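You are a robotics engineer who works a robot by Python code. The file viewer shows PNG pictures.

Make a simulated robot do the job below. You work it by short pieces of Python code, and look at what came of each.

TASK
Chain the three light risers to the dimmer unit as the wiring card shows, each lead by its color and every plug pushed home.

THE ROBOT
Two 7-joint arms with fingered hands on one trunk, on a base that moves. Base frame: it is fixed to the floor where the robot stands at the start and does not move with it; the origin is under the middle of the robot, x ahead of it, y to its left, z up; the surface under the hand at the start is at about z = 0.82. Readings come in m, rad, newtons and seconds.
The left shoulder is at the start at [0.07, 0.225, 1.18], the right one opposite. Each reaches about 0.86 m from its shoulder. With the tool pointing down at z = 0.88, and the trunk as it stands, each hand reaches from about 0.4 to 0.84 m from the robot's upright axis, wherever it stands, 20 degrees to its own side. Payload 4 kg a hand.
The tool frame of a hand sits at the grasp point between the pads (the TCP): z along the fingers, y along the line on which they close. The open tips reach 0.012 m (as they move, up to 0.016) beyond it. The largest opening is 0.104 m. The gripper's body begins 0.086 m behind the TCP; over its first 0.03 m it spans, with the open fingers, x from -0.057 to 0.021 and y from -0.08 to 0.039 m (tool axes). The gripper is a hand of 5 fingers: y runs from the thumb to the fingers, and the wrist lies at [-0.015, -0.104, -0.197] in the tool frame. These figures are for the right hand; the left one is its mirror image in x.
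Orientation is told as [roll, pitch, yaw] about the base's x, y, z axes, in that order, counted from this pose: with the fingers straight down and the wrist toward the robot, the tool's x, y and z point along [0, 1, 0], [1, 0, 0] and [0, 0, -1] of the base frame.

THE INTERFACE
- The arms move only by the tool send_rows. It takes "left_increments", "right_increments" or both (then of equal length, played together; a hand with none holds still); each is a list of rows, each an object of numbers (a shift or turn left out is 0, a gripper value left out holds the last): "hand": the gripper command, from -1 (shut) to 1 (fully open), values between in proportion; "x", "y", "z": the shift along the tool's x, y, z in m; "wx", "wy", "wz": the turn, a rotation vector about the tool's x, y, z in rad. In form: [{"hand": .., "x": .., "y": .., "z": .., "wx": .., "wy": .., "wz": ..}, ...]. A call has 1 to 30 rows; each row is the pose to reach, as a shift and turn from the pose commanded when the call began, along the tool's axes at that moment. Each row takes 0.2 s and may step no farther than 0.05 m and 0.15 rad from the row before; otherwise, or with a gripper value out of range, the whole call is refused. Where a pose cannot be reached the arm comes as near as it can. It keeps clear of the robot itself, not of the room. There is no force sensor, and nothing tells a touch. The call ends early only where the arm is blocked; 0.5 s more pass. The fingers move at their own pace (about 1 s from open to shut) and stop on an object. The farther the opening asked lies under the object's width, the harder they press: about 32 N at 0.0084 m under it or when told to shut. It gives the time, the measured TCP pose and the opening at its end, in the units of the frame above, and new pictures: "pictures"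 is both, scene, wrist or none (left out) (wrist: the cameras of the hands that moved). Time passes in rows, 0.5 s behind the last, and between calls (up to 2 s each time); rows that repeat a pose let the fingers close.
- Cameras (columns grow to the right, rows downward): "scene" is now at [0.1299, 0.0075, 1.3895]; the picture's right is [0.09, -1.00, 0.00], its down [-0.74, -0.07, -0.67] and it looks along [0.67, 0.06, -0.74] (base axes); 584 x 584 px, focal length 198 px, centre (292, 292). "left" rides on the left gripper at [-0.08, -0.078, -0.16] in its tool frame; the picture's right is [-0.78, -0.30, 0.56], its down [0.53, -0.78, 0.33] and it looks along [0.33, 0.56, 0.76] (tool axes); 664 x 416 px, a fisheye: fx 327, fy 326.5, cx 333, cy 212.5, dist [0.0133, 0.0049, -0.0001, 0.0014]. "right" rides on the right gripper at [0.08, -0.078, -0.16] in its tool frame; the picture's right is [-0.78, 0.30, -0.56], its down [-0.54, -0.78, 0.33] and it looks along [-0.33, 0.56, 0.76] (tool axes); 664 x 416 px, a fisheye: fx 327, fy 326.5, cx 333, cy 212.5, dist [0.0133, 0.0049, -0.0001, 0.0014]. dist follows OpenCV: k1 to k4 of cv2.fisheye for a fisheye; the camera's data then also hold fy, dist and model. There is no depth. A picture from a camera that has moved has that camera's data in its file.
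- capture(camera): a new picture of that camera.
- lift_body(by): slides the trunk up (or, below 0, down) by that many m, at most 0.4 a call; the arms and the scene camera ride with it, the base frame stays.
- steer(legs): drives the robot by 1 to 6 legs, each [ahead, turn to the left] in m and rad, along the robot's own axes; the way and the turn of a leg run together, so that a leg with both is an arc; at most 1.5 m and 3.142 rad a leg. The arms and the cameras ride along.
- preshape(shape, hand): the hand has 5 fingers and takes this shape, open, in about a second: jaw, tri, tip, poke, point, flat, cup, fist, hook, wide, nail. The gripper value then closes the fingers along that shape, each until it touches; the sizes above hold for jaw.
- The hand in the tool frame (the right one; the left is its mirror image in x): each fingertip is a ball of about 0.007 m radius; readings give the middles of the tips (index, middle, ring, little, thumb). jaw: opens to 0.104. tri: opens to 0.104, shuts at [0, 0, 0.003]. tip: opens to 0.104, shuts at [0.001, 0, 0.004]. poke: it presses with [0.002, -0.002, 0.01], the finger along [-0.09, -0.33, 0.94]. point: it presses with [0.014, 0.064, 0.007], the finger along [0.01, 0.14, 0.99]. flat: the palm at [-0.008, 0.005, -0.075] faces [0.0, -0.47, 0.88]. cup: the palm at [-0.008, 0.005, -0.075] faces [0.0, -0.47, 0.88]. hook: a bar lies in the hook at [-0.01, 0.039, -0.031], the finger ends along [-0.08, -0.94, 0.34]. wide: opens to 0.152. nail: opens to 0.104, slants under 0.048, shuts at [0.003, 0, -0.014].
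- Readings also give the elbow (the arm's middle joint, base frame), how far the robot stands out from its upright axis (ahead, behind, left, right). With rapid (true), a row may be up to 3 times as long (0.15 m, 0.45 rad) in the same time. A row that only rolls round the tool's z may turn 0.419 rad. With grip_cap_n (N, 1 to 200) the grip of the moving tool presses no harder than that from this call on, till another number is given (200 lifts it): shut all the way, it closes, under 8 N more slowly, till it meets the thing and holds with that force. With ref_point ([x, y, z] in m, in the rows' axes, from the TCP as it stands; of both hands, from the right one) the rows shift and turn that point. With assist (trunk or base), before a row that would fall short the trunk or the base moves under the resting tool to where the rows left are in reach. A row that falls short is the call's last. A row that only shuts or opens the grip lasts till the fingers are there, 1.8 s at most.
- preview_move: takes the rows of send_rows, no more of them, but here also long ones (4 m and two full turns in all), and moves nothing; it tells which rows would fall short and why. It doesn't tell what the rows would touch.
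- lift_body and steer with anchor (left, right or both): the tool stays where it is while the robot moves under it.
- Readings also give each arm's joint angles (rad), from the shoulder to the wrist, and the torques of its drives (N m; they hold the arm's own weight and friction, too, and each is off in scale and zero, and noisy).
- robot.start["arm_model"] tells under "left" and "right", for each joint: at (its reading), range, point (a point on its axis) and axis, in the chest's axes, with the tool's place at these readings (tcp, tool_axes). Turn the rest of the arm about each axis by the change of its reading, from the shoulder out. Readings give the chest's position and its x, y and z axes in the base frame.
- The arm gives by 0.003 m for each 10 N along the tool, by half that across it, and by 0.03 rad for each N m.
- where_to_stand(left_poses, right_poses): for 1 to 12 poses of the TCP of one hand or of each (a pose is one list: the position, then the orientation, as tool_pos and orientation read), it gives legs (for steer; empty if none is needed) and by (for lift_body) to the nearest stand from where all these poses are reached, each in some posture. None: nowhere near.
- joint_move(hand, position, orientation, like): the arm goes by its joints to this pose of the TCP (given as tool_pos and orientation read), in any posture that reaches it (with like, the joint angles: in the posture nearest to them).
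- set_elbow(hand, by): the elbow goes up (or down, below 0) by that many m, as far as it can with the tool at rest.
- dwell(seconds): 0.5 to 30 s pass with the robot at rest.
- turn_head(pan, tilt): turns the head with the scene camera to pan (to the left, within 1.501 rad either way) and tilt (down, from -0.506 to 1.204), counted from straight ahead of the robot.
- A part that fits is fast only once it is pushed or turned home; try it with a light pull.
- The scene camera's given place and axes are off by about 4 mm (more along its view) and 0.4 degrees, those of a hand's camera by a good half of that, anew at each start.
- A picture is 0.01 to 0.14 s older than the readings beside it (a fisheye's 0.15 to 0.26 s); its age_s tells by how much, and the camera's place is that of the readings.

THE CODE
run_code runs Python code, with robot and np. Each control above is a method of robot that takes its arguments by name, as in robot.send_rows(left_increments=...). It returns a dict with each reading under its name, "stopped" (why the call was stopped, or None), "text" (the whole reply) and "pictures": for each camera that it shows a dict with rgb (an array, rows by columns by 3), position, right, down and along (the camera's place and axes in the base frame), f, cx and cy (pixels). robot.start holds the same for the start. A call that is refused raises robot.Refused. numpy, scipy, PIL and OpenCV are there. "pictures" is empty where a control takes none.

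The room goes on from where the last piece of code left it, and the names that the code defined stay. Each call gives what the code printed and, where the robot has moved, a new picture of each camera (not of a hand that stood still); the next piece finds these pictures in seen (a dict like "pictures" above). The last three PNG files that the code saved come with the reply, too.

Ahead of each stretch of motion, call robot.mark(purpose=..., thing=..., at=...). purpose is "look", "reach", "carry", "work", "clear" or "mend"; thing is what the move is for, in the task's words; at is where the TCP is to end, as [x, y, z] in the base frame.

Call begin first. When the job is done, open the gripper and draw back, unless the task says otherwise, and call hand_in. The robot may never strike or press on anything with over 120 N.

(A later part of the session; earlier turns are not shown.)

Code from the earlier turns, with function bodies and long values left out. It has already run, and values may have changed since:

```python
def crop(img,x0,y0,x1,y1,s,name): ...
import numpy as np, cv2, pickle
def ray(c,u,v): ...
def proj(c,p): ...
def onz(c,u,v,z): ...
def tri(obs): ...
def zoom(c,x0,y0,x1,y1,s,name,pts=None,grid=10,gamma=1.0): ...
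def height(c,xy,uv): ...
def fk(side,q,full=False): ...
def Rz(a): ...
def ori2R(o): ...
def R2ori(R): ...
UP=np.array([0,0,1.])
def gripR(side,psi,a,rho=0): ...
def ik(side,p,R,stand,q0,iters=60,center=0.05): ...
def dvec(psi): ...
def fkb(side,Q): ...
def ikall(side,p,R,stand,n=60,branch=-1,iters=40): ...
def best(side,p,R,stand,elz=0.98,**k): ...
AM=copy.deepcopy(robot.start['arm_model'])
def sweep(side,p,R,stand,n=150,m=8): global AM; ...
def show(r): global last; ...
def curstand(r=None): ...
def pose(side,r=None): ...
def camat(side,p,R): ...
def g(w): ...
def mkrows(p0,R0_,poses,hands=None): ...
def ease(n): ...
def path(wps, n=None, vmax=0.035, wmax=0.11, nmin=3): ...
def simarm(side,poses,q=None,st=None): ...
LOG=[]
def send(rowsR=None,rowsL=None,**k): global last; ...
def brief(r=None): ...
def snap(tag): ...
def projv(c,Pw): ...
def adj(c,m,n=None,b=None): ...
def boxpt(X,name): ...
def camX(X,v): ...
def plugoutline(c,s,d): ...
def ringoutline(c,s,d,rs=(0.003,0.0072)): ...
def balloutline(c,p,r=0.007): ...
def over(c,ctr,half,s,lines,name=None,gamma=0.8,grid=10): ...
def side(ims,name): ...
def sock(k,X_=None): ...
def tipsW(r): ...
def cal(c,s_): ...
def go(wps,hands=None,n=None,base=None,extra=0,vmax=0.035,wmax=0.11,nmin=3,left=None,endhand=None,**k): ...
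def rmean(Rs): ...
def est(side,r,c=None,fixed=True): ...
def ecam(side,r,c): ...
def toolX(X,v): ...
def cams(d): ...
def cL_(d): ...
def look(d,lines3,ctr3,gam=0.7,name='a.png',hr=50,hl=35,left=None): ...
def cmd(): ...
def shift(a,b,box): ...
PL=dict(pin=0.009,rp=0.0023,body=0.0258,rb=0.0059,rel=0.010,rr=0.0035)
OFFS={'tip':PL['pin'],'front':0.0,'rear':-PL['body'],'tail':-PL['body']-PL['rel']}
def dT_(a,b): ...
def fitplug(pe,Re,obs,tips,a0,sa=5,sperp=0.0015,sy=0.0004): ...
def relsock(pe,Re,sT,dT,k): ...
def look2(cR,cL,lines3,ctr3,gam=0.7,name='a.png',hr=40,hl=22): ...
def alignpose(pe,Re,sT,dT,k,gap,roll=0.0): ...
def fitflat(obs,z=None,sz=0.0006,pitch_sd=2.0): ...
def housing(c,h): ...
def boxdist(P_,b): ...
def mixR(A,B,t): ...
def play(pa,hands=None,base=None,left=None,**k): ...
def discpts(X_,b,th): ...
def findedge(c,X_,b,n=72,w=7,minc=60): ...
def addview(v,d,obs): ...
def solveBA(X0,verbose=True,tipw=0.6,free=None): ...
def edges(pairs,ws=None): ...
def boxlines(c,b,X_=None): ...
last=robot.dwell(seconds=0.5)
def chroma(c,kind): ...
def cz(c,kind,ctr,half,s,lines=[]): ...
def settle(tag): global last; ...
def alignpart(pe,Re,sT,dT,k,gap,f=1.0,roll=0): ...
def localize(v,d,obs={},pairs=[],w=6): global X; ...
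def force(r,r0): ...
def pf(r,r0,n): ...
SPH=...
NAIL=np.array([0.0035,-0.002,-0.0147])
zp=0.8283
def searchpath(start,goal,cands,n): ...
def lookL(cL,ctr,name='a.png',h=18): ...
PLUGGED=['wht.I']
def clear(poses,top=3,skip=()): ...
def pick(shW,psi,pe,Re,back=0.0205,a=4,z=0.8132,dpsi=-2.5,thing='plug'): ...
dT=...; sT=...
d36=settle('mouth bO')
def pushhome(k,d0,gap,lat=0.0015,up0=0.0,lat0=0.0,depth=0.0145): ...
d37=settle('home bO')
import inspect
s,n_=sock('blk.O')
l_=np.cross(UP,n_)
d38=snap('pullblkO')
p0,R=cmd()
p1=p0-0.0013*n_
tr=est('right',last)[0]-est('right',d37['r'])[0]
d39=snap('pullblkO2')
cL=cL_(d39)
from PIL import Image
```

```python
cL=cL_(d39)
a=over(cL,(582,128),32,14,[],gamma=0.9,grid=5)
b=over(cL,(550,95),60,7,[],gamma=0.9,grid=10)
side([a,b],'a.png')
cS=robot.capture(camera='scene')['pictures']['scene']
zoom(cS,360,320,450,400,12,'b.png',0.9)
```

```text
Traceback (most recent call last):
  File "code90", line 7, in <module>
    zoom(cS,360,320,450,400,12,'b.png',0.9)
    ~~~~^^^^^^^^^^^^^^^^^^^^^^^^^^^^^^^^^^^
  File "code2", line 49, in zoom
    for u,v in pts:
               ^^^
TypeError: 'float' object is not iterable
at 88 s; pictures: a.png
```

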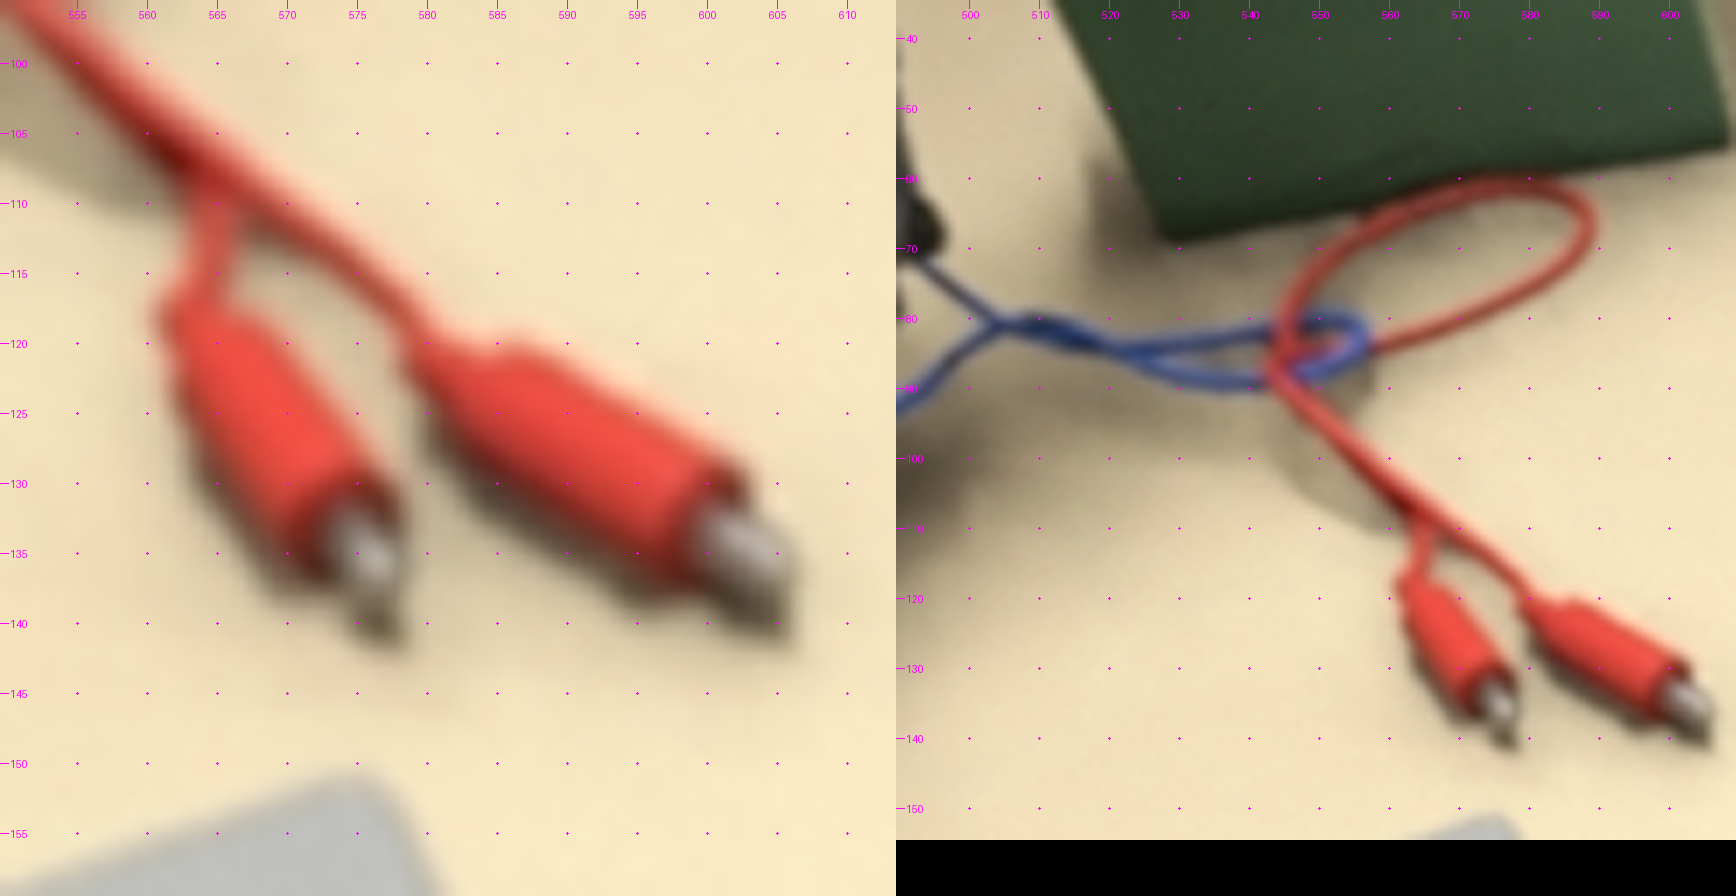

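```python
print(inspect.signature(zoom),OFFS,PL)
shA,psiA,dA=fitflat([(cL,'tip',(577,137),0.7),(cL,'front',(574,133.3),0.7),(cL,'rear',(565.5,122),1.0),(cL,'tail',(562.8,117.5),1.0)])
shB,psiB,dB=fitflat([(cL,'tip',(604.3,136),0.7),(cL,'front',(599.5,133.2),0.7),(cL,'rear',(584.5,125),1.0),(cL,'tail',(579.3,121.3),1.0)])
L=plugoutline(cL,shA,dA)+plugoutline(cL,shB,dB)
a=over(cL,(582,128),32,12,L,gamma=0.9)
b=over(cS,(400,360),45,8,plugoutline(cS,shA,dA)+plugoutline(cS,shB,dB),gamma=0.9)
side([a,b],'a.png')
for uv in [(544,87),(557,83),(588,66),(576,61),(504,81),(565,108)]: print(uv,onz(cL,*uv,zp))
for k in ['dim.S','blk.I','wht.O','grn.I']: print(k,sock(k))
```

```text
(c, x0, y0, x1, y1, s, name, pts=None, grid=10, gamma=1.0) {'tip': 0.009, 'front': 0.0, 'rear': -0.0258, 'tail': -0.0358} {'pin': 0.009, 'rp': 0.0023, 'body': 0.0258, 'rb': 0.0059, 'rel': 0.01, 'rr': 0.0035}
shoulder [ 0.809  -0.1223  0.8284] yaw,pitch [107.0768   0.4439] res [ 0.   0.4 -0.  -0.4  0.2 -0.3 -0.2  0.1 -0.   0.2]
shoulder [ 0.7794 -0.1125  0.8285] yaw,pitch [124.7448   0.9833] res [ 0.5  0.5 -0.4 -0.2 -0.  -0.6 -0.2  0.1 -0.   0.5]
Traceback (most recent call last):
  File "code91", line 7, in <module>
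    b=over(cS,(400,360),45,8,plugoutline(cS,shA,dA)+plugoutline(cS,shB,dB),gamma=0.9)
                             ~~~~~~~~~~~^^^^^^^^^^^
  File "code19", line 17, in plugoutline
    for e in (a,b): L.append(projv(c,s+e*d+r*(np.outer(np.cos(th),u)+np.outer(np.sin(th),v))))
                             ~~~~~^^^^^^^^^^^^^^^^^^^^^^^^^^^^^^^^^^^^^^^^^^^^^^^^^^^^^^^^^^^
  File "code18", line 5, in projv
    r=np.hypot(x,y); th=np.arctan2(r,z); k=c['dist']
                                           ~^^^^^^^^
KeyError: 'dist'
at 88 s; pictures: none, as the robot has not moved
```

```python
for uv in [(544,87),(557,83),(588,66),(576,61),(504,81),(565,108)]: print(uv,onz(cL,*uv,zp))
for k in ['dim.S','blk.I','wht.O','grn.I']: print(k,sock(k))
print(last['right_fingertips'])
for d in LOG[-22:]:
    print(d['tag'],np.round(d['r']['right_fingertips'][0],4),np.round(d['r']['right_fingertips'][4],4),d['r'].get('right_opening',None))
print([ (s_[0],np.round(s_[1],3),s_[2]) for s_ in SPH])
print(AM['right']['range'])
pA=shA-0.0205*dvec(psiA);pB=shB-0.0205*dvec(psiB);print(pA,pB,np.linalg.norm(pA-pB))
```

```text
(544, 87) [ 0.8374 -0.238   0.8283]
(557, 83) [ 0.8169 -0.2386  0.8283]
(588, 66) [ 0.7644 -0.2604  0.8283]
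(576, 61) [ 0.7788 -0.2844  0.8283]
(504, 81) [ 0.9018 -0.2919  0.8283]
(565, 108) [ 0.8138 -0.1748  0.8283]
dim.S (array([0.7924, 0.0543, 0.8611]), array([0.9861, 0.1663, 0.    ]))
blk.I (array([ 0.9528, -0.1355,  0.8611]), array([0.9833, 0.1821, 0.    ]))
wht.O (array([ 0.9951, -0.4082,  0.8611]), array([0.99  , 0.1413, 0.    ]))
grn.I (array([ 0.7176, -0.3141,  0.8611]), array([ 0.9761, -0.2175,  0.    ]))
[[0.0038, 0.0092, -0.0137], [-0.0086, -0.0023, -0.0582], [-0.0254, -0.0041, -0.0661], [-0.0368, -0.0057, -0.0701], [0.003, -0.012, -0.0151]]
pre wI [ 0.0041  0.0101 -0.0136] [ 0.0032 -0.0127 -0.0152] None
pre wI settled [ 0.0041  0.0101 -0.0136] [ 0.0032 -0.0127 -0.0152] None
mouth wI [ 0.0041  0.0101 -0.0136] [ 0.0032 -0.0127 -0.0152] None
in wI 1 [ 0.0041  0.0101 -0.0136] [ 0.0019 -0.0134 -0.0152] None
in wI 2 [ 0.0041  0.0101 -0.0136] [ 0.0019 -0.0134 -0.0152] None
laid b2 [ 0.0043  0.0081 -0.0142] [ 0.0035 -0.0134 -0.015 ] None
regrip open [ 0.0032  0.0177 -0.0142] [ 0.0032 -0.0181 -0.0144] None
regrip shut [ 0.0039  0.0093 -0.0149] [ 0.0031 -0.0135 -0.0163] None
firm test [ 0.0042  0.0099 -0.0139] [ 0.0031 -0.0108 -0.0162] None
pre wI 2 [ 0.0033  0.009  -0.0138] [ 0.0031 -0.0108 -0.0162] None
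mouth wI 2 [ 0.0033  0.009  -0.0138] [ 0.0031 -0.0108 -0.0162] None
in wI b1 [ 0.0033  0.009  -0.0138] [ 0.0019 -0.0107 -0.0161] None
in wI b2 [ 0.0042  0.0101 -0.0143] [ 0.0019 -0.0107 -0.0161] None
in wI b3 [ 0.0037  0.0094 -0.0141] [ 0.0021 -0.0114 -0.0166] None
pull wI [ 0.0038  0.0089 -0.0142] [ 0.0043 -0.0108 -0.0158] None
above b1 [ 0.0018  0.0181 -0.0143] [ 0.0019 -0.0199 -0.015 ] None
lift b1 [ 0.0038  0.0092 -0.0137] [ 0.0028 -0.0119 -0.015 ] None
pre bO [ 0.0038  0.0092 -0.0137] [ 0.0022 -0.0119 -0.0149] None
mouth bO [ 0.0038  0.0092 -0.0137] [ 0.0022 -0.0119 -0.0149] None
home bO [ 0.0038  0.0092 -0.0137] [ 0.0017 -0.0115 -0.0151] None
pullblkO [ 0.0038  0.0092 -0.0137] [ 0.003  -0.012  -0.0151] None
pullblkO2 [ 0.0038  0.0092 -0.0137] [ 0.003  -0.012  -0.0151] None
[('cam', array([ 0.084, -0.085, -0.169]), 0.023), ('brk', array([ 0.059, -0.083, -0.168]), 0.011), ('brk', array([ 0.039, -0.083, -0.167]), 0.011), ('brk', array([ 0.02 , -0.082, -0.166]), 0.011), ('wrist', array([-0.015, -0.104, -0.197]), 0.047), ('wrist2', array([-0.015, -0.077, -0.161]), 0.04), ('ring', array([-0.015, -0.053, -0.129]), 0.037), ('palm', array([ 0.006, -0.04 , -0.125]), 0.0155), ('palm', array([ 0.006, -0.02 , -0.108]), 0.0155), ('palm', array([ 0.006, -0.   , -0.092]), 0.0155), ('palm', array([ 0.006,  0.02 , -0.075]), 0.0155), ('palm', array([-0.018, -0.04 , -0.125]), 0.0155), ('palm', array([-0.018, -0.02 , -0.108]), 0.0155), ('palm', array([-0.018, -0.   , -0.092]), 0.0155), ('palm', array([-0.018,  0.02 , -0.075]), 0.0155), ('palm', array([-0.042, -0.04 , -0.125]), 0.0155), ('palm', array([-0.042, -0.02 , -0.108]), 0.0155), ('palm', array([-0.042, -0.   , -0.092]), 0.0155), ('palm', array([-0.042,  0.02 , -0.075]), 0.0155), ('mcp', array([ 0.012,  0.02 , -0.072]), 0.012), ('thb',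 array([ 0.  , -0.04, -0.08]), 0.02), ('thb2', array([ 0.002, -0.035, -0.045]), 0.012), ('idx', array([ 0.006,  0.03 , -0.035]), 0.01), ('mid', array([-0.013,  0.025, -0.036]), 0.01), ('rng', array([-0.027,  0.024, -0.034]), 0.01), ('lit', array([-0.044,  0.02 , -0.036]), 0.01)]
[[-1.15192, 2.96706], [-0.40143, 2.56563], [-2.56563, 2.56563], [0.03491, 2.51327], [-2.86234, 2.86234], [-2.00713, 2.00713], [-3.00197, 3.00197]]
[ 0.815  -0.1419  0.8284] [ 0.7911 -0.1293  0.8285] 0.027034454342246588
at 88 s; pictures: none, as the robot has not moved
```

```python
PLUGGED.append('blk.O') if 'blk.O' not in PLUGGED else None
s,n_=sock('blk.O');l_=np.cross(UP,n_)
p0,R0c=cmd()
up1=(p0-0.024*R0c[:,2]-0.004*n_,R0c)
Rg=gripR('right',psiA-2.5,4);pg=shA-0.0205*dvec(psiA)-Rg@NAIL;pg[2]=0.8132
goal=(pg+0.014*UP,Rg)
print(goal[0],R2ori(Rg),clear([goal],5))
cands=[]
for bx in (0.03,0.05,0.07):
  for dz in (0.01,0.025,0.04):
    for t in (0.1,0.25,0.4):
      for dl in (0.0,0.02):
        w1=(up1[0]-bx*n_+dz*UP+dl*l_,mixR(R0c,Rg,t))
        w2=(pg+0.045*UP+np.array([0.01,-0.005,0]),mixR(R0c,Rg,0.88))
        cands.append([w1,w2])
pa=searchpath(up1,goal,cands,17)
print(clear(pa,6))
for (q,e,m,el),(p,R) in list(zip(simarm('right',pa),pa))[::2]: print(np.round(p,3),np.round(q,2),round(e,4),round(m,2),np.round(el,2))
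```

```text
[ 0.8176 -0.1438  0.8272] [0.0698 0.     0.2544] [('table', (0.0255, 'rng')), ('blk.O', (0.0665, 'lit')), ('grn', (0.0707, 'wrist2')), ('blk', (0.0954, 'idx')), ('dim', (0.1097, 'mcp'))]
('grn', (0.0228, 'palm')) [array([ 0.9067, -0.2205,  0.8942]), array([ 0.8276, -0.1488,  0.8582])]
[('grn', (0.0228, 'palm')), ('blk.O', (0.0233, 'itip')), ('table', (0.0255, 'rng')), ('blk', (0.0276, 'thb')), ('wht', (0.0454, 'palm')), ('wht.I', (0.0791, 'idx'))]
[ 0.926 -0.217  0.879] [ 0.82  0.82 -1.05  1.19  0.89 -1.36  2.03] 0.0 0.65 [ 0.63 -0.34  1.18]
[ 0.903 -0.22   0.894] [ 0.78  0.93 -1.07  1.39  0.87 -1.34  1.99] 0.0 0.67 [ 0.61 -0.37  1.19]
[ 0.885 -0.215  0.893] [ 0.74  0.99 -1.1   1.52  0.8  -1.26  1.91] 0.0 0.75 [ 0.6  -0.39  1.2 ]
[ 0.869 -0.202  0.89 ] [ 0.71  1.04 -1.15  1.63  0.71 -1.17  1.81] 0.0 0.84 [ 0.59 -0.4   1.2 ]
[ 0.855 -0.184  0.883] [ 0.69  1.06 -1.19  1.7   0.61 -1.06  1.69] 0.0 0.81 [ 0.58 -0.41  1.2 ]
[ 0.843 -0.166  0.874] [ 0.67  1.06 -1.24  1.74  0.5  -0.95  1.56] 0.0 0.77 [ 0.58 -0.41  1.2 ]
[ 0.833 -0.153  0.863] [ 0.65  1.07 -1.29  1.76  0.42 -0.83  1.43] 0.0 0.76 [ 0.57 -0.41  1.2 ]
[ 0.823 -0.146  0.848] [ 0.64  1.07 -1.32  1.74  0.35 -0.71  1.33] 0.0 0.77 [ 0.57 -0.41  1.2 ]
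[ 0.818 -0.144  0.827] [ 0.61  1.05 -1.35  1.69  0.29 -0.61  1.27] 0.0 0.83 [ 0.57 -0.41  1.19]
at 88 s; pictures: none, as the robot has not moved
```

```python
robot.mark(purpose='clear',thing='blue plug in black riser OUT',at=[float(x) for x in up1[0]])
pr=p0+0.001*n_
play([(pr,R0c),(pr,R0c),(pr+0.45*(up1[0]-pr),R0c),up1],hands=[g(0.03)]*4)
robot.mark(purpose='reach',thing='red lead, first plug',at=[float(x) for x in pg])
hands=[None]*len(pa);hands[6]=g(0.018)
play(pa,hands=hands)
d40=settle('above rA')
cR=cams(d40)[0];cL=cL_(d40)
pe,Re=est('right',d40['r'],d40['right'])
Lf=lambda c:plugoutline(c,shA,dA)+plugoutline(c,shB,dB)
look2(cR,cL,Lf,shA-0.013*dA,hr=60,hl=30,gam=0.9)
Image.fromarray(d40['left']['rgb']).resize((1328,832),Image.LANCZOS).save('b.png')
```

```text
rows 4 err mm [ 0.  -0.2 -0. ] mrad [-3.   1.8 -3.6]
t 89.3 stop None p [0.9362, -0.2153, 0.8692] o [0.064, 0.419, -1.452] w 0.0306
  q [0.859, 0.764, -1.084, 1.079, 0.913, -1.347, 2.037] tau [15.55, 6.82, 4.65, 1.9, -0.17, -0.16, -0.04] el [0.6362, -0.3263, 1.1801] chest [0.2731, 0.0342, 1.3375]
  tips [0.002, 0.023, -0.0128] [0.0022, -0.0232, -0.0156]
rows 17 err mm [-0.4  0.7 -1. ] mrad [-0.6  3.  -3.4]
t 93.2 stop None p [0.8172, -0.1431, 0.8262] o [0.07, 0.003, 0.251] w 0.0176
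  q [0.654, 1.047, -1.398, 1.686, 0.291, -0.607, 1.29] tau [10.66, 9.12, 5.19, 2.66, -0.27, 0.21, 0.0] el [0.5725, -0.4063, 1.1965] chest [0.2712, 0.033, 1.3368]
  tips [0.0031, 0.0163, -0.0129] [0.0026, -0.0172, -0.0153]
at 94 s; pictures: scene, right, a.png, b.png
```

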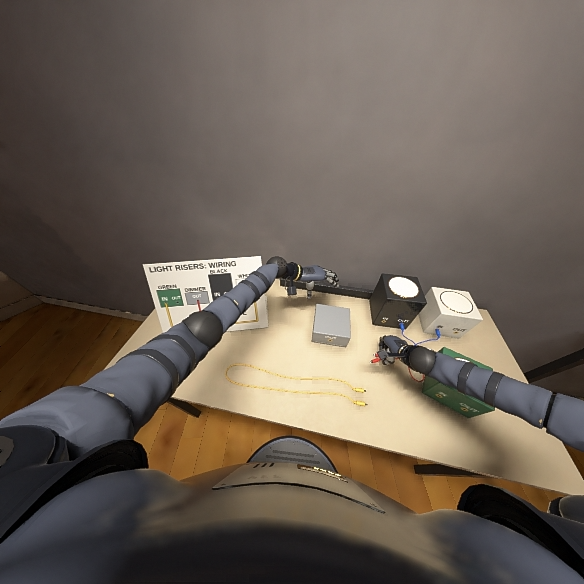

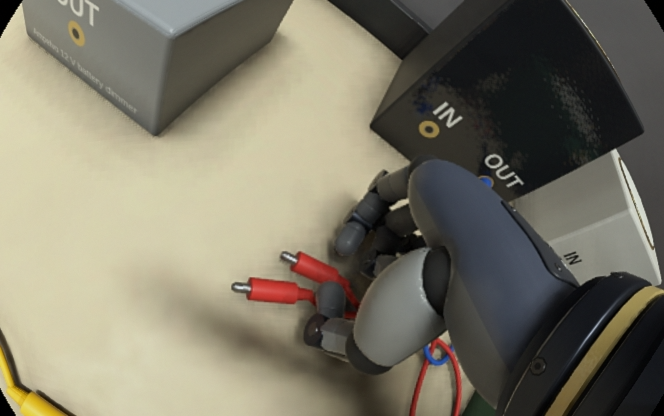

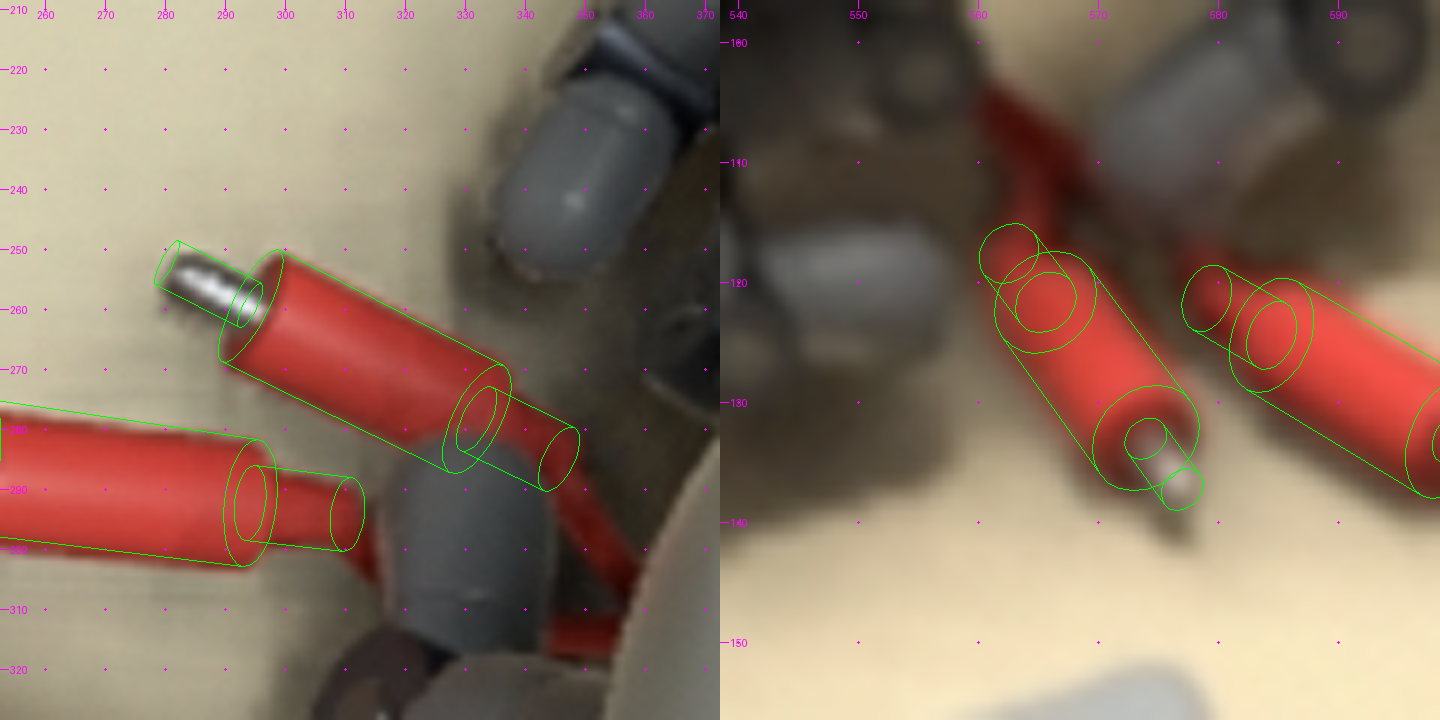

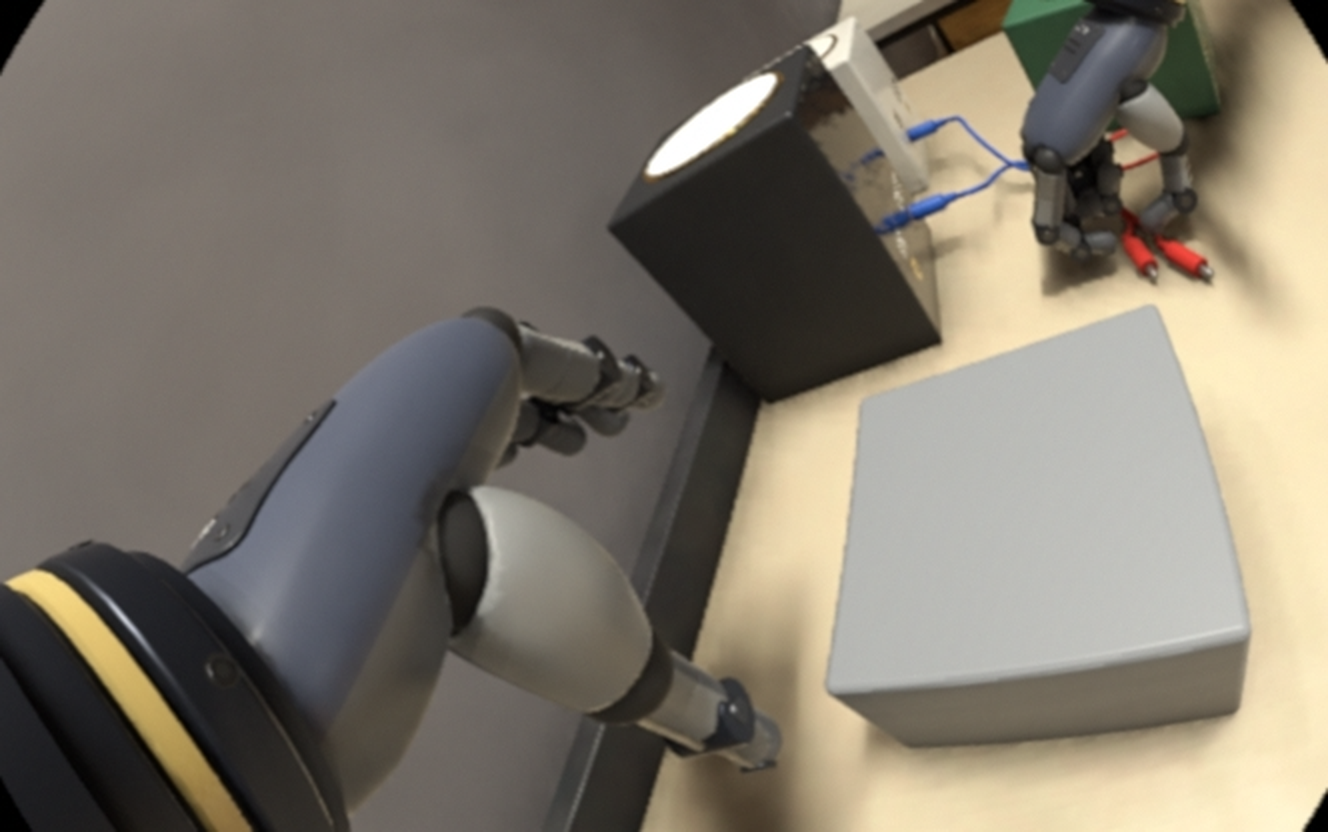

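```python
a=over(cR,(325,300),50,9,[],gamma=0.7,grid=10)
cL0=cL_(d39)
b=over(cL,(578,108),28,16,[],gamma=0.7,grid=5)
side([a,b],'a.png')
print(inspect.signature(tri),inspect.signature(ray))
def toolc(P): return np.round(Re.T@(P-pe)*1e3,1)
for uv in [(579,121),(575,116),(570,111.5),(565,107.5),(560,103),(555,98.5),(550,93),(544,87)]:
    out=[]
    for z in (0.8255,0.830,0.835,0.84,0.85):
        P=onz(cL0,*uv,z);out.append(np.round(projv(cR,P)[0]).astype(int).tolist())
    print(uv,out,toolc(onz(cL0,*uv,0.83)))
```

```text
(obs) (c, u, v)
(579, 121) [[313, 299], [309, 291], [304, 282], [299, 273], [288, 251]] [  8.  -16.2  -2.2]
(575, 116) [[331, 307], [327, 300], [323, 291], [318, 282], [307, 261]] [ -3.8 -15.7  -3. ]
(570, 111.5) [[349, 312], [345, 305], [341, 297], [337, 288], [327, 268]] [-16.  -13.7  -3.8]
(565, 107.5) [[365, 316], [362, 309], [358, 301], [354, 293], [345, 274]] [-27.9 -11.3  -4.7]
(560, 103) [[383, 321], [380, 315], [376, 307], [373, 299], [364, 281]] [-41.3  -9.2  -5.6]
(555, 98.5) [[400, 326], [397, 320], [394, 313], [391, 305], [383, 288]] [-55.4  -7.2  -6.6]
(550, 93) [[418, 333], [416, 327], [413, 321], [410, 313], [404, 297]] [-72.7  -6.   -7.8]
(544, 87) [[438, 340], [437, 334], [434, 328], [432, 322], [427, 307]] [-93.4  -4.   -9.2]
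at 94 s; pictures: a.png
```

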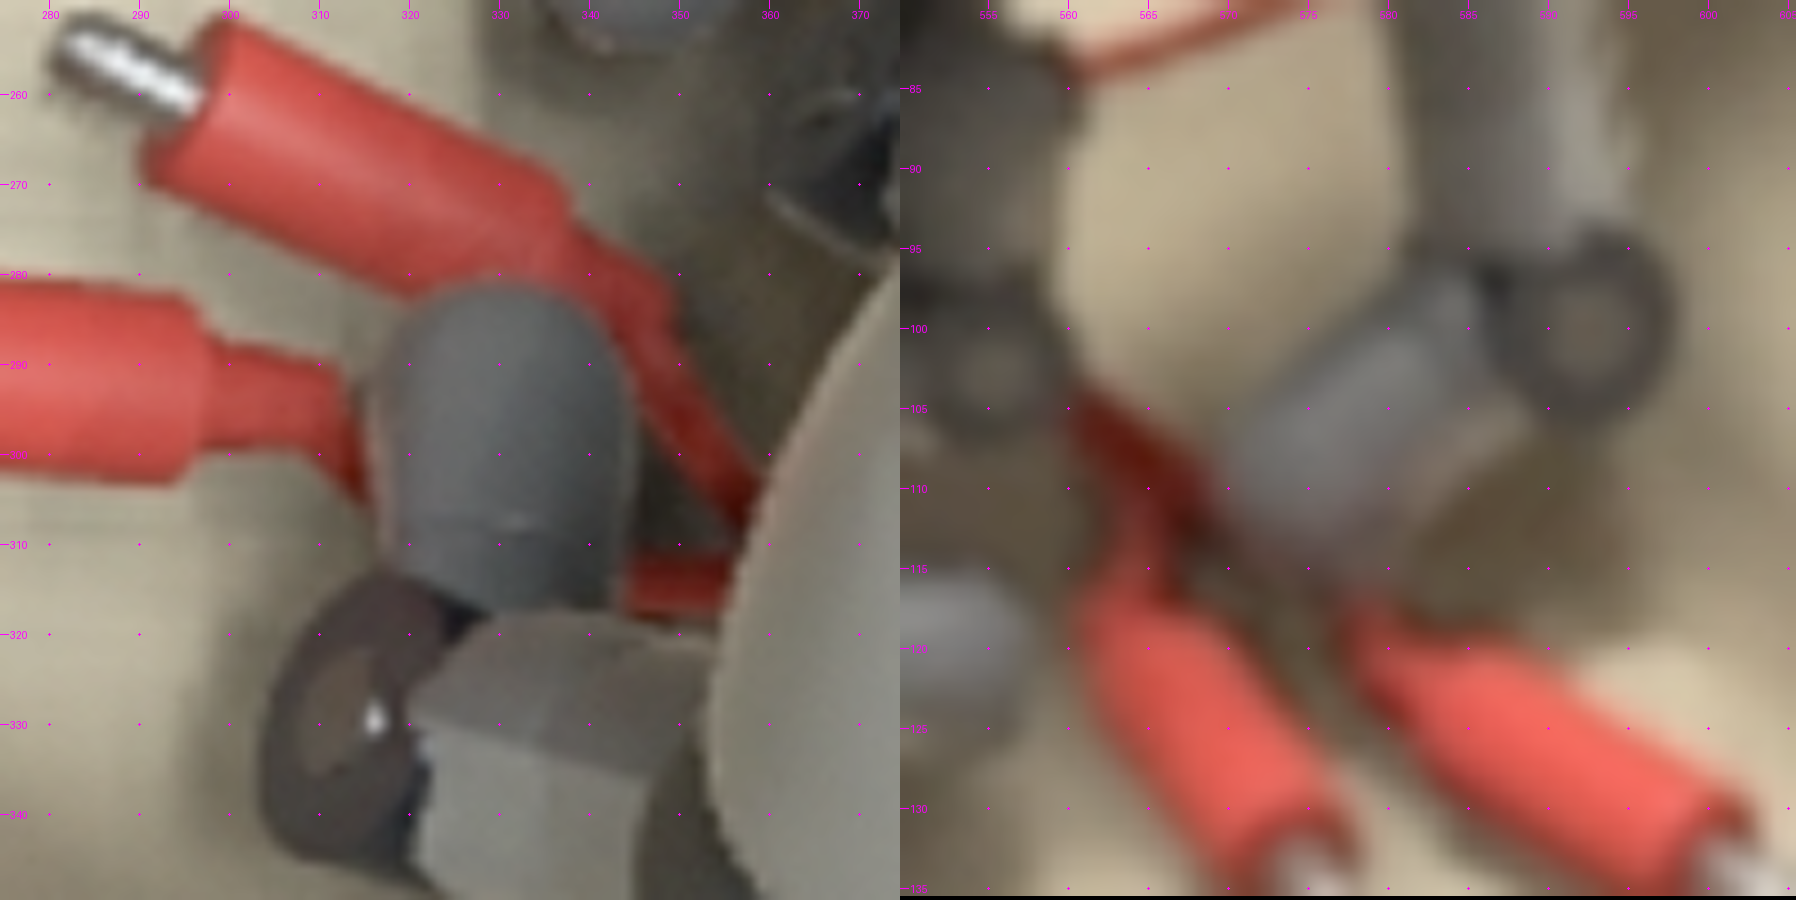

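```python
cL0=cL_(d39)
shA,psiA,dA=fitflat([(cL0,'tip',(577,137),1.0),(cL0,'front',(574,133.3),1.0),(cL0,'rear',(565.5,122),1.5),(cR,'tip',(280.5,253.3),0.8),(cR,'front',(295,259.3),0.6),(cR,'tail',(346,284.5),1.0),(cR,'rear',(333,278),1.0)])
print(NAIL,toolc(shA),toolc(shA-0.0215*dA))
Rg=gripR('right',psiA-2.5,4)
pin=shA-0.0213*dvec(psiA)
pg=pin-Rg@np.array([0.003,-0.0030,-0.014]);pg[2]=0.8132
print('move',Rg.T@(pg-pe)*1e3)
robot.mark(purpose='reach',thing='red lead, first plug',at=[float(x) for x in pg])
pa=path([(pe,Re),(pg*np.array([1,1,0])+UP*(0.55*pe[2]+0.45*0.8132),Rg),(pg,Rg)],n=4)
play(pa+[(pg,Rg)]*5,hands=[None]*5+[-1]*4,base=(pe,Re),grip_cap_n=7.5)
d41=snap('shut rA')
cR=cams(d41)[0];cL=cL_(d41)
look2(cR,cL,lambda c:plugoutline(c,shA,dA)+plugoutline(c,shB,dB),shA-0.018*dA,hr=60,hl=30,gam=0.8)
```

```text
shoulder [ 0.8092 -0.1227  0.8283] yaw,pitch [107.9504   0.2524] res [-0.   0.2 -0.2 -0.4 -0.2 -0.2  0.4 -0.6 -0.4  0.6  0.4 -0.1 -0.3 -0.1
 -0.1  0.1]
[ 0.0035 -0.002  -0.0147] [22.1 -2.8  0.4] [ 0.7 -1.5 -1. ]
move [-2.1581  1.5305 13.8882]
rows 9 err mm [ 0.6 -1.6  1.8] mrad [ 3.4 -4.2 -7.7]
t 96.7 stop None p [0.8198, -0.1457, 0.815] o [0.072, -0.005, 0.262] w 0.0055
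  q [0.632, 1.026, -1.391, 1.635, 0.264, -0.565, 1.295] tau [8.98, 8.2, 4.28, 1.97, -0.24, 0.04, -0.05] el [0.5734, -0.4017, 1.1909] chest [0.2716, 0.0346, 1.3374]
  tips [0.0041, 0.0091, -0.0132] [0.0016, -0.0125, -0.0159]
at 97 s; pictures: scene, right, a.png
```

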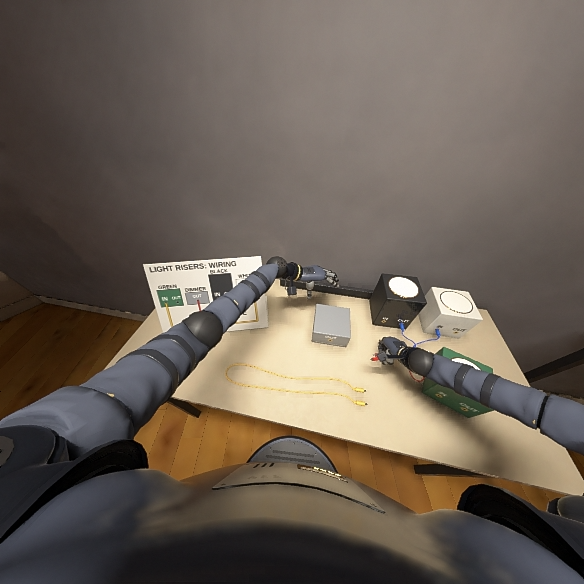

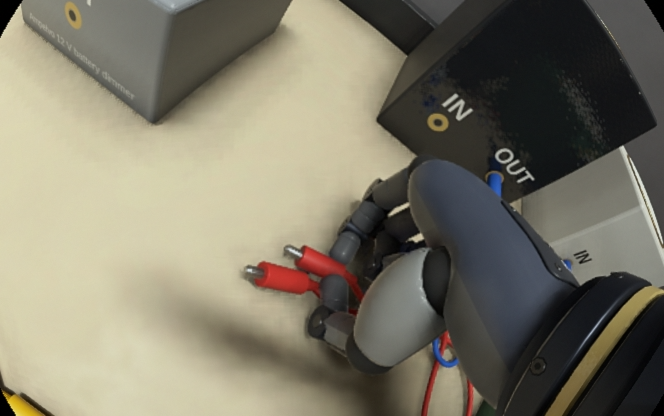

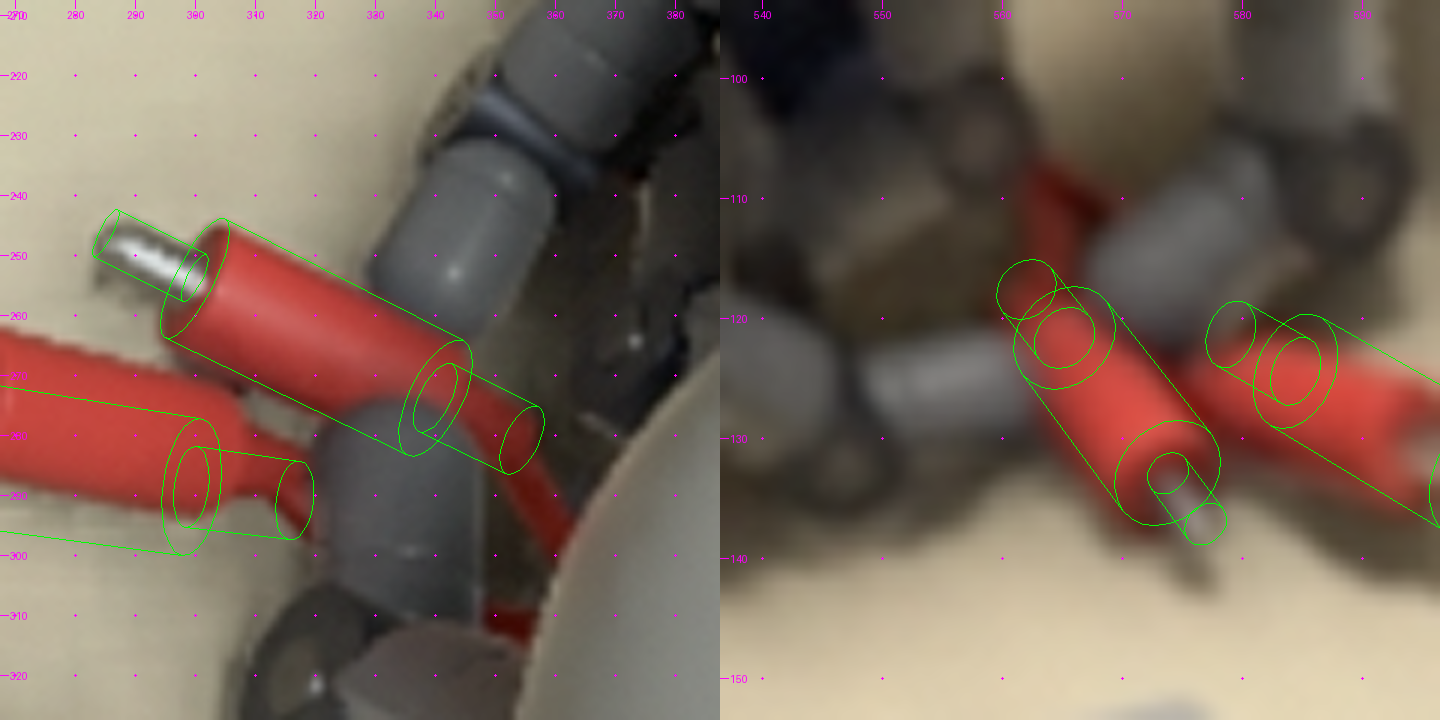

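```python
p0,R=cmd()
s,n_=sock('blk.I')
robot.mark(purpose='carry',thing='red plug to black riser IN',at=[float(x) for x in s-0.022*n_-0.013*UP])
play([(p0+UP*z,R) for z in (0.005,0.011,0.016)],grip_cap_n=18)
d42=settle('lift rA')
cR=cams(d42)[0];cL=cL_(d42)
pe,Re=est('right',d42['r'],d42['right'])
look2(cR,cL,lambda c:plugoutline(c,pe+Re@sT,Re@dT),pe+Re@(sT-0.013*dT),hr=60,hl=30,gam=0.8)
```

```text
rows 3 err mm [ 0.4 -0.9 -0.1] mrad [ 2.5 -4.5 -5.7]
t 97.7 stop None p [0.8196, -0.145, 0.8291] o [0.071, -0.005, 0.264] w 0.0035
  q [0.651, 1.054, -1.389, 1.684, 0.295, -0.592, 1.276] tau [10.59, 9.02, 5.24, 2.79, -0.21, 0.2, -0.06] el [0.5714, -0.4054, 1.1973] chest [0.2723, 0.033, 1.3368]
  tips [0.0043, 0.0076, -0.0131] [0.0021, -0.0119, -0.0154]
at 98 s; pictures: scene, right, a.png
```

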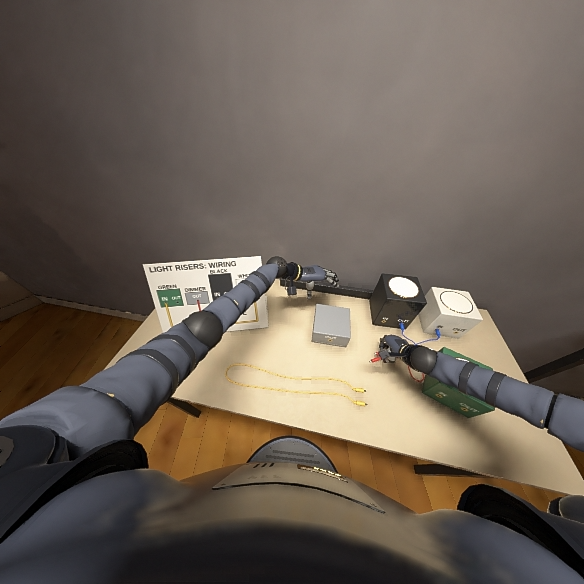

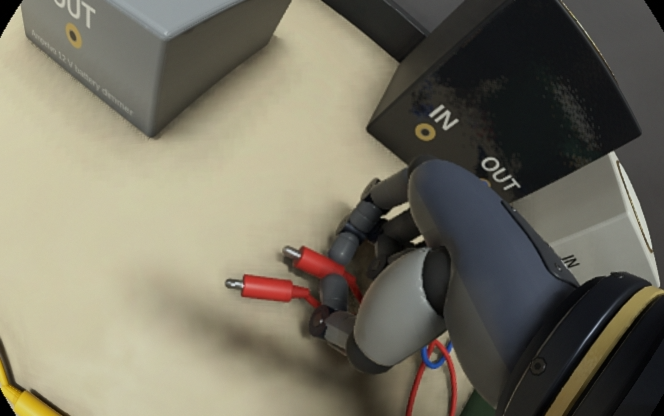

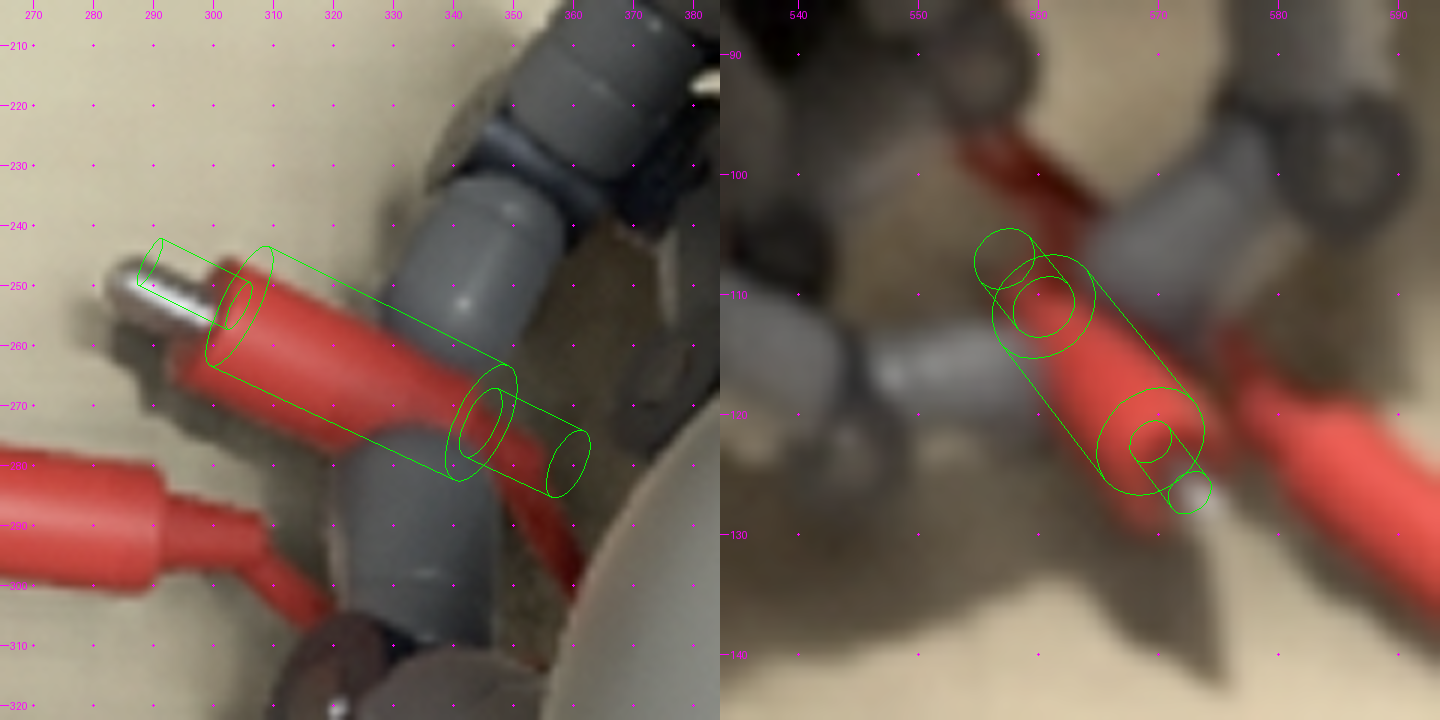

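```python
obs=[(cR,'tip',(283,249.2),0.8),(cR,'front',(298,255.8),0.6),(cR,'tail',(351,280),1.5),(cL,'tip',(574.2,127.6),0.6),(cL,'front',(571,124.5),0.7)]
sT,dT=fitplug(pe,Re,obs,last['right_fingertips'],5)
look2(cR,cL,lambda c:plugoutline(c,pe+Re@sT,Re@dT),pe+Re@(sT-0.013*dT),hr=45,hl=20,gam=0.8)
look2(cams(d41)[0],cR,lambda c:[],pe+Re@(sT-0.013*dT),hr=45,hl=45,gam=0.7,name='b.png')
```

```text
shoulder [ 0.025  -0.0045 -0.0101] pitch,yaw [ 2.9959 -5.7143] sd [0.34 0.28 0.55] [1.8 0.9] res [ 0.5 -0.6  0.5 -0.5  1.1 -0.2  1.8  0.8  1.1 -0.4 -0.3  2.  -0.4] grip behind 0.0222 off [-0.0002 -0.0001  0.003 ]
at 98 s; pictures: a.png, b.png
```

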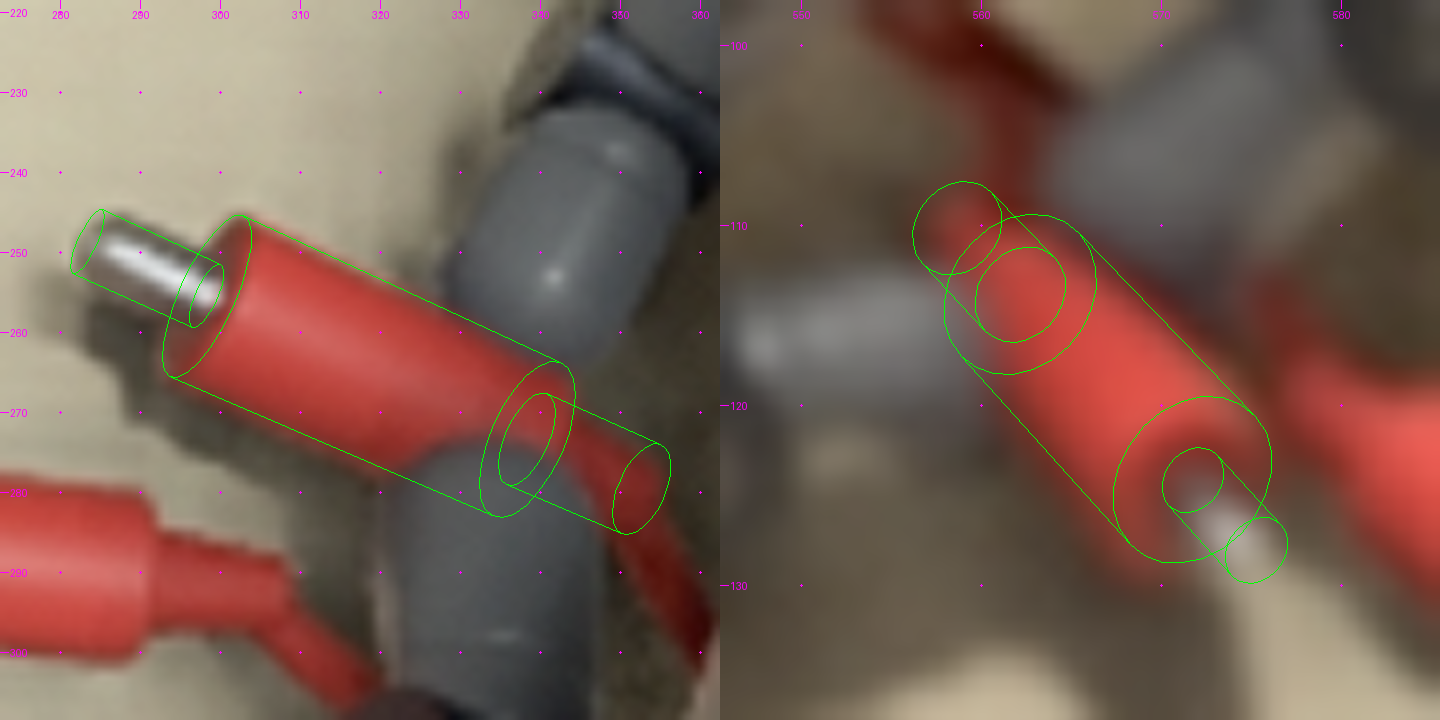

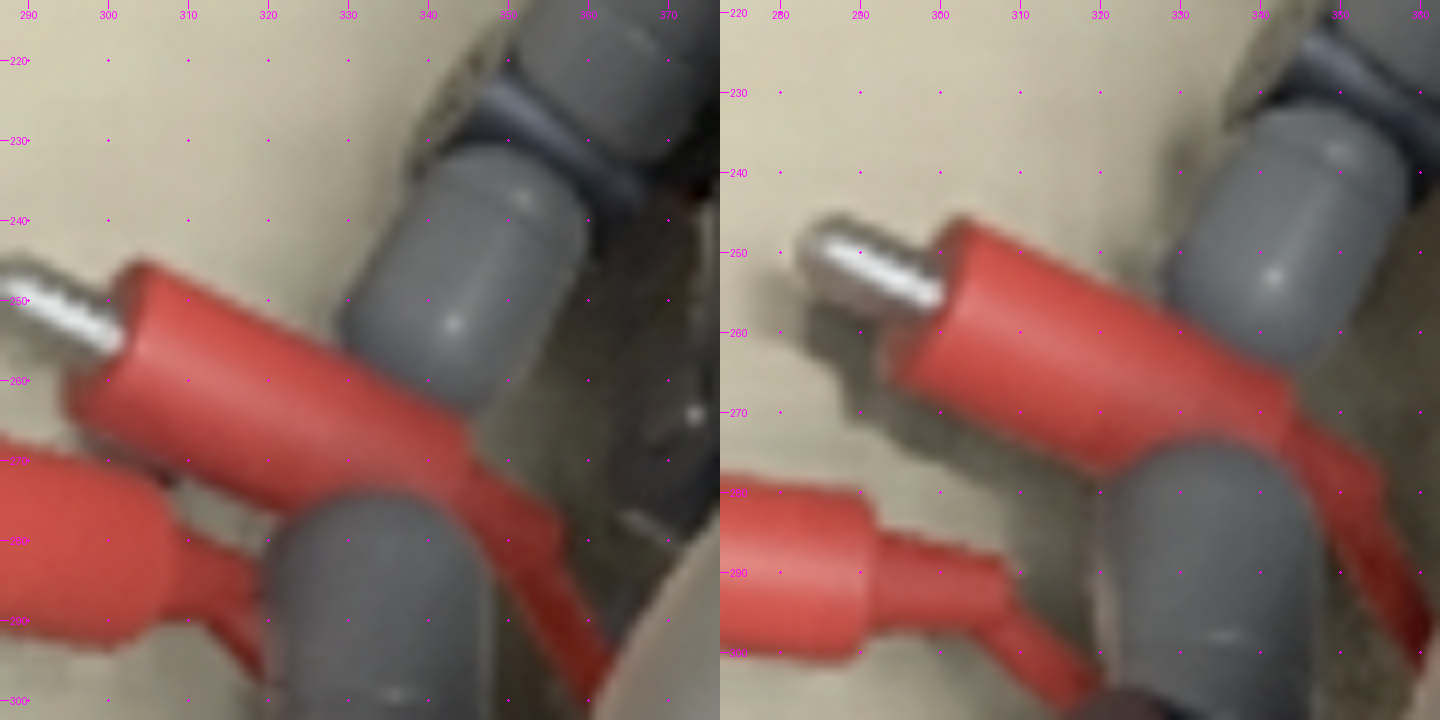

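```python
d43=snap('lift rA 2')
import cv2
def shift(a,b,box):
    x0,y0,x1,y1=box
    A=a['rgb'][y0:y1,x0:x1].astype(np.float32).mean(2);B=b['rgb'][y0:y1,x0:x1].astype(np.float32).mean(2)
    W=np.eye(2,3,dtype=np.float32)
    cc,W=cv2.findTransformECC(A,B,W,cv2.MOTION_TRANSLATION,(3,100,1e-6),None,3)
    return round(cc,3),np.round(W[:,2],2)
print(shift(d42['right'],d43['right'],(278,240,320,272)))
k='blk.I';s,n_=sock(k);l_=np.cross(UP,n_)
for roll in (10,15,20,25,30):
    po=[alignpose(pe,Re,sT,dT,k,gp,roll) for gp in (0.025,0.002,-0.009)]
    q,e,m,el=simarm('right',path([(pe,Re),po[0],po[2]],n=20))[-1]
    print(roll,clear(po,4),np.round(q,2),round(e,4),round(m,2))
```

```text
(1.0, array([-0.  ,  0.01], dtype=float32))
10 [('blk', (0.0047, 'ring')), ('blk.O', (0.022, 'idx')), ('table', (0.0438, 'rng')), ('dim', (0.1055, 'thb'))] [ 0.83  0.47 -0.99  0.98  0.53 -1.58  2.18] 0.0 0.42
15 [('blk', (0.0047, 'ring')), ('blk.O', (0.0193, 'idx')), ('table', (0.0414, 'rng')), ('grn', (0.1034, 'palm'))] [ 0.83  0.51 -1.    1.    0.63 -1.54  2.16] 0.0 0.47
20 [('blk', (0.0047, 'ring')), ('blk.O', (0.0171, 'idx')), ('table', (0.0381, 'idx')), ('grn', (0.0992, 'palm'))] [ 0.83  0.55 -1.    1.    0.73 -1.49  2.13] 0.0 0.52
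25 [('blk', (0.0047, 'ring')), ('blk.O', (0.0154, 'idx')), ('table', (0.0347, 'idx')), ('grn', (0.0952, 'palm'))] [ 0.84  0.58 -1.01  1.    0.83 -1.43  2.1 ] 0.0 0.57
30 [('blk', (0.0047, 'ring')), ('blk.O', (0.0143, 'idx')), ('table', (0.0313, 'idx')), ('grn', (0.0916, 'palm'))] [ 0.85  0.61 -1.02  0.98  0.94 -1.38  2.05] 0.0 0.63
at 98 s; pictures: none, as the robot has not moved
```

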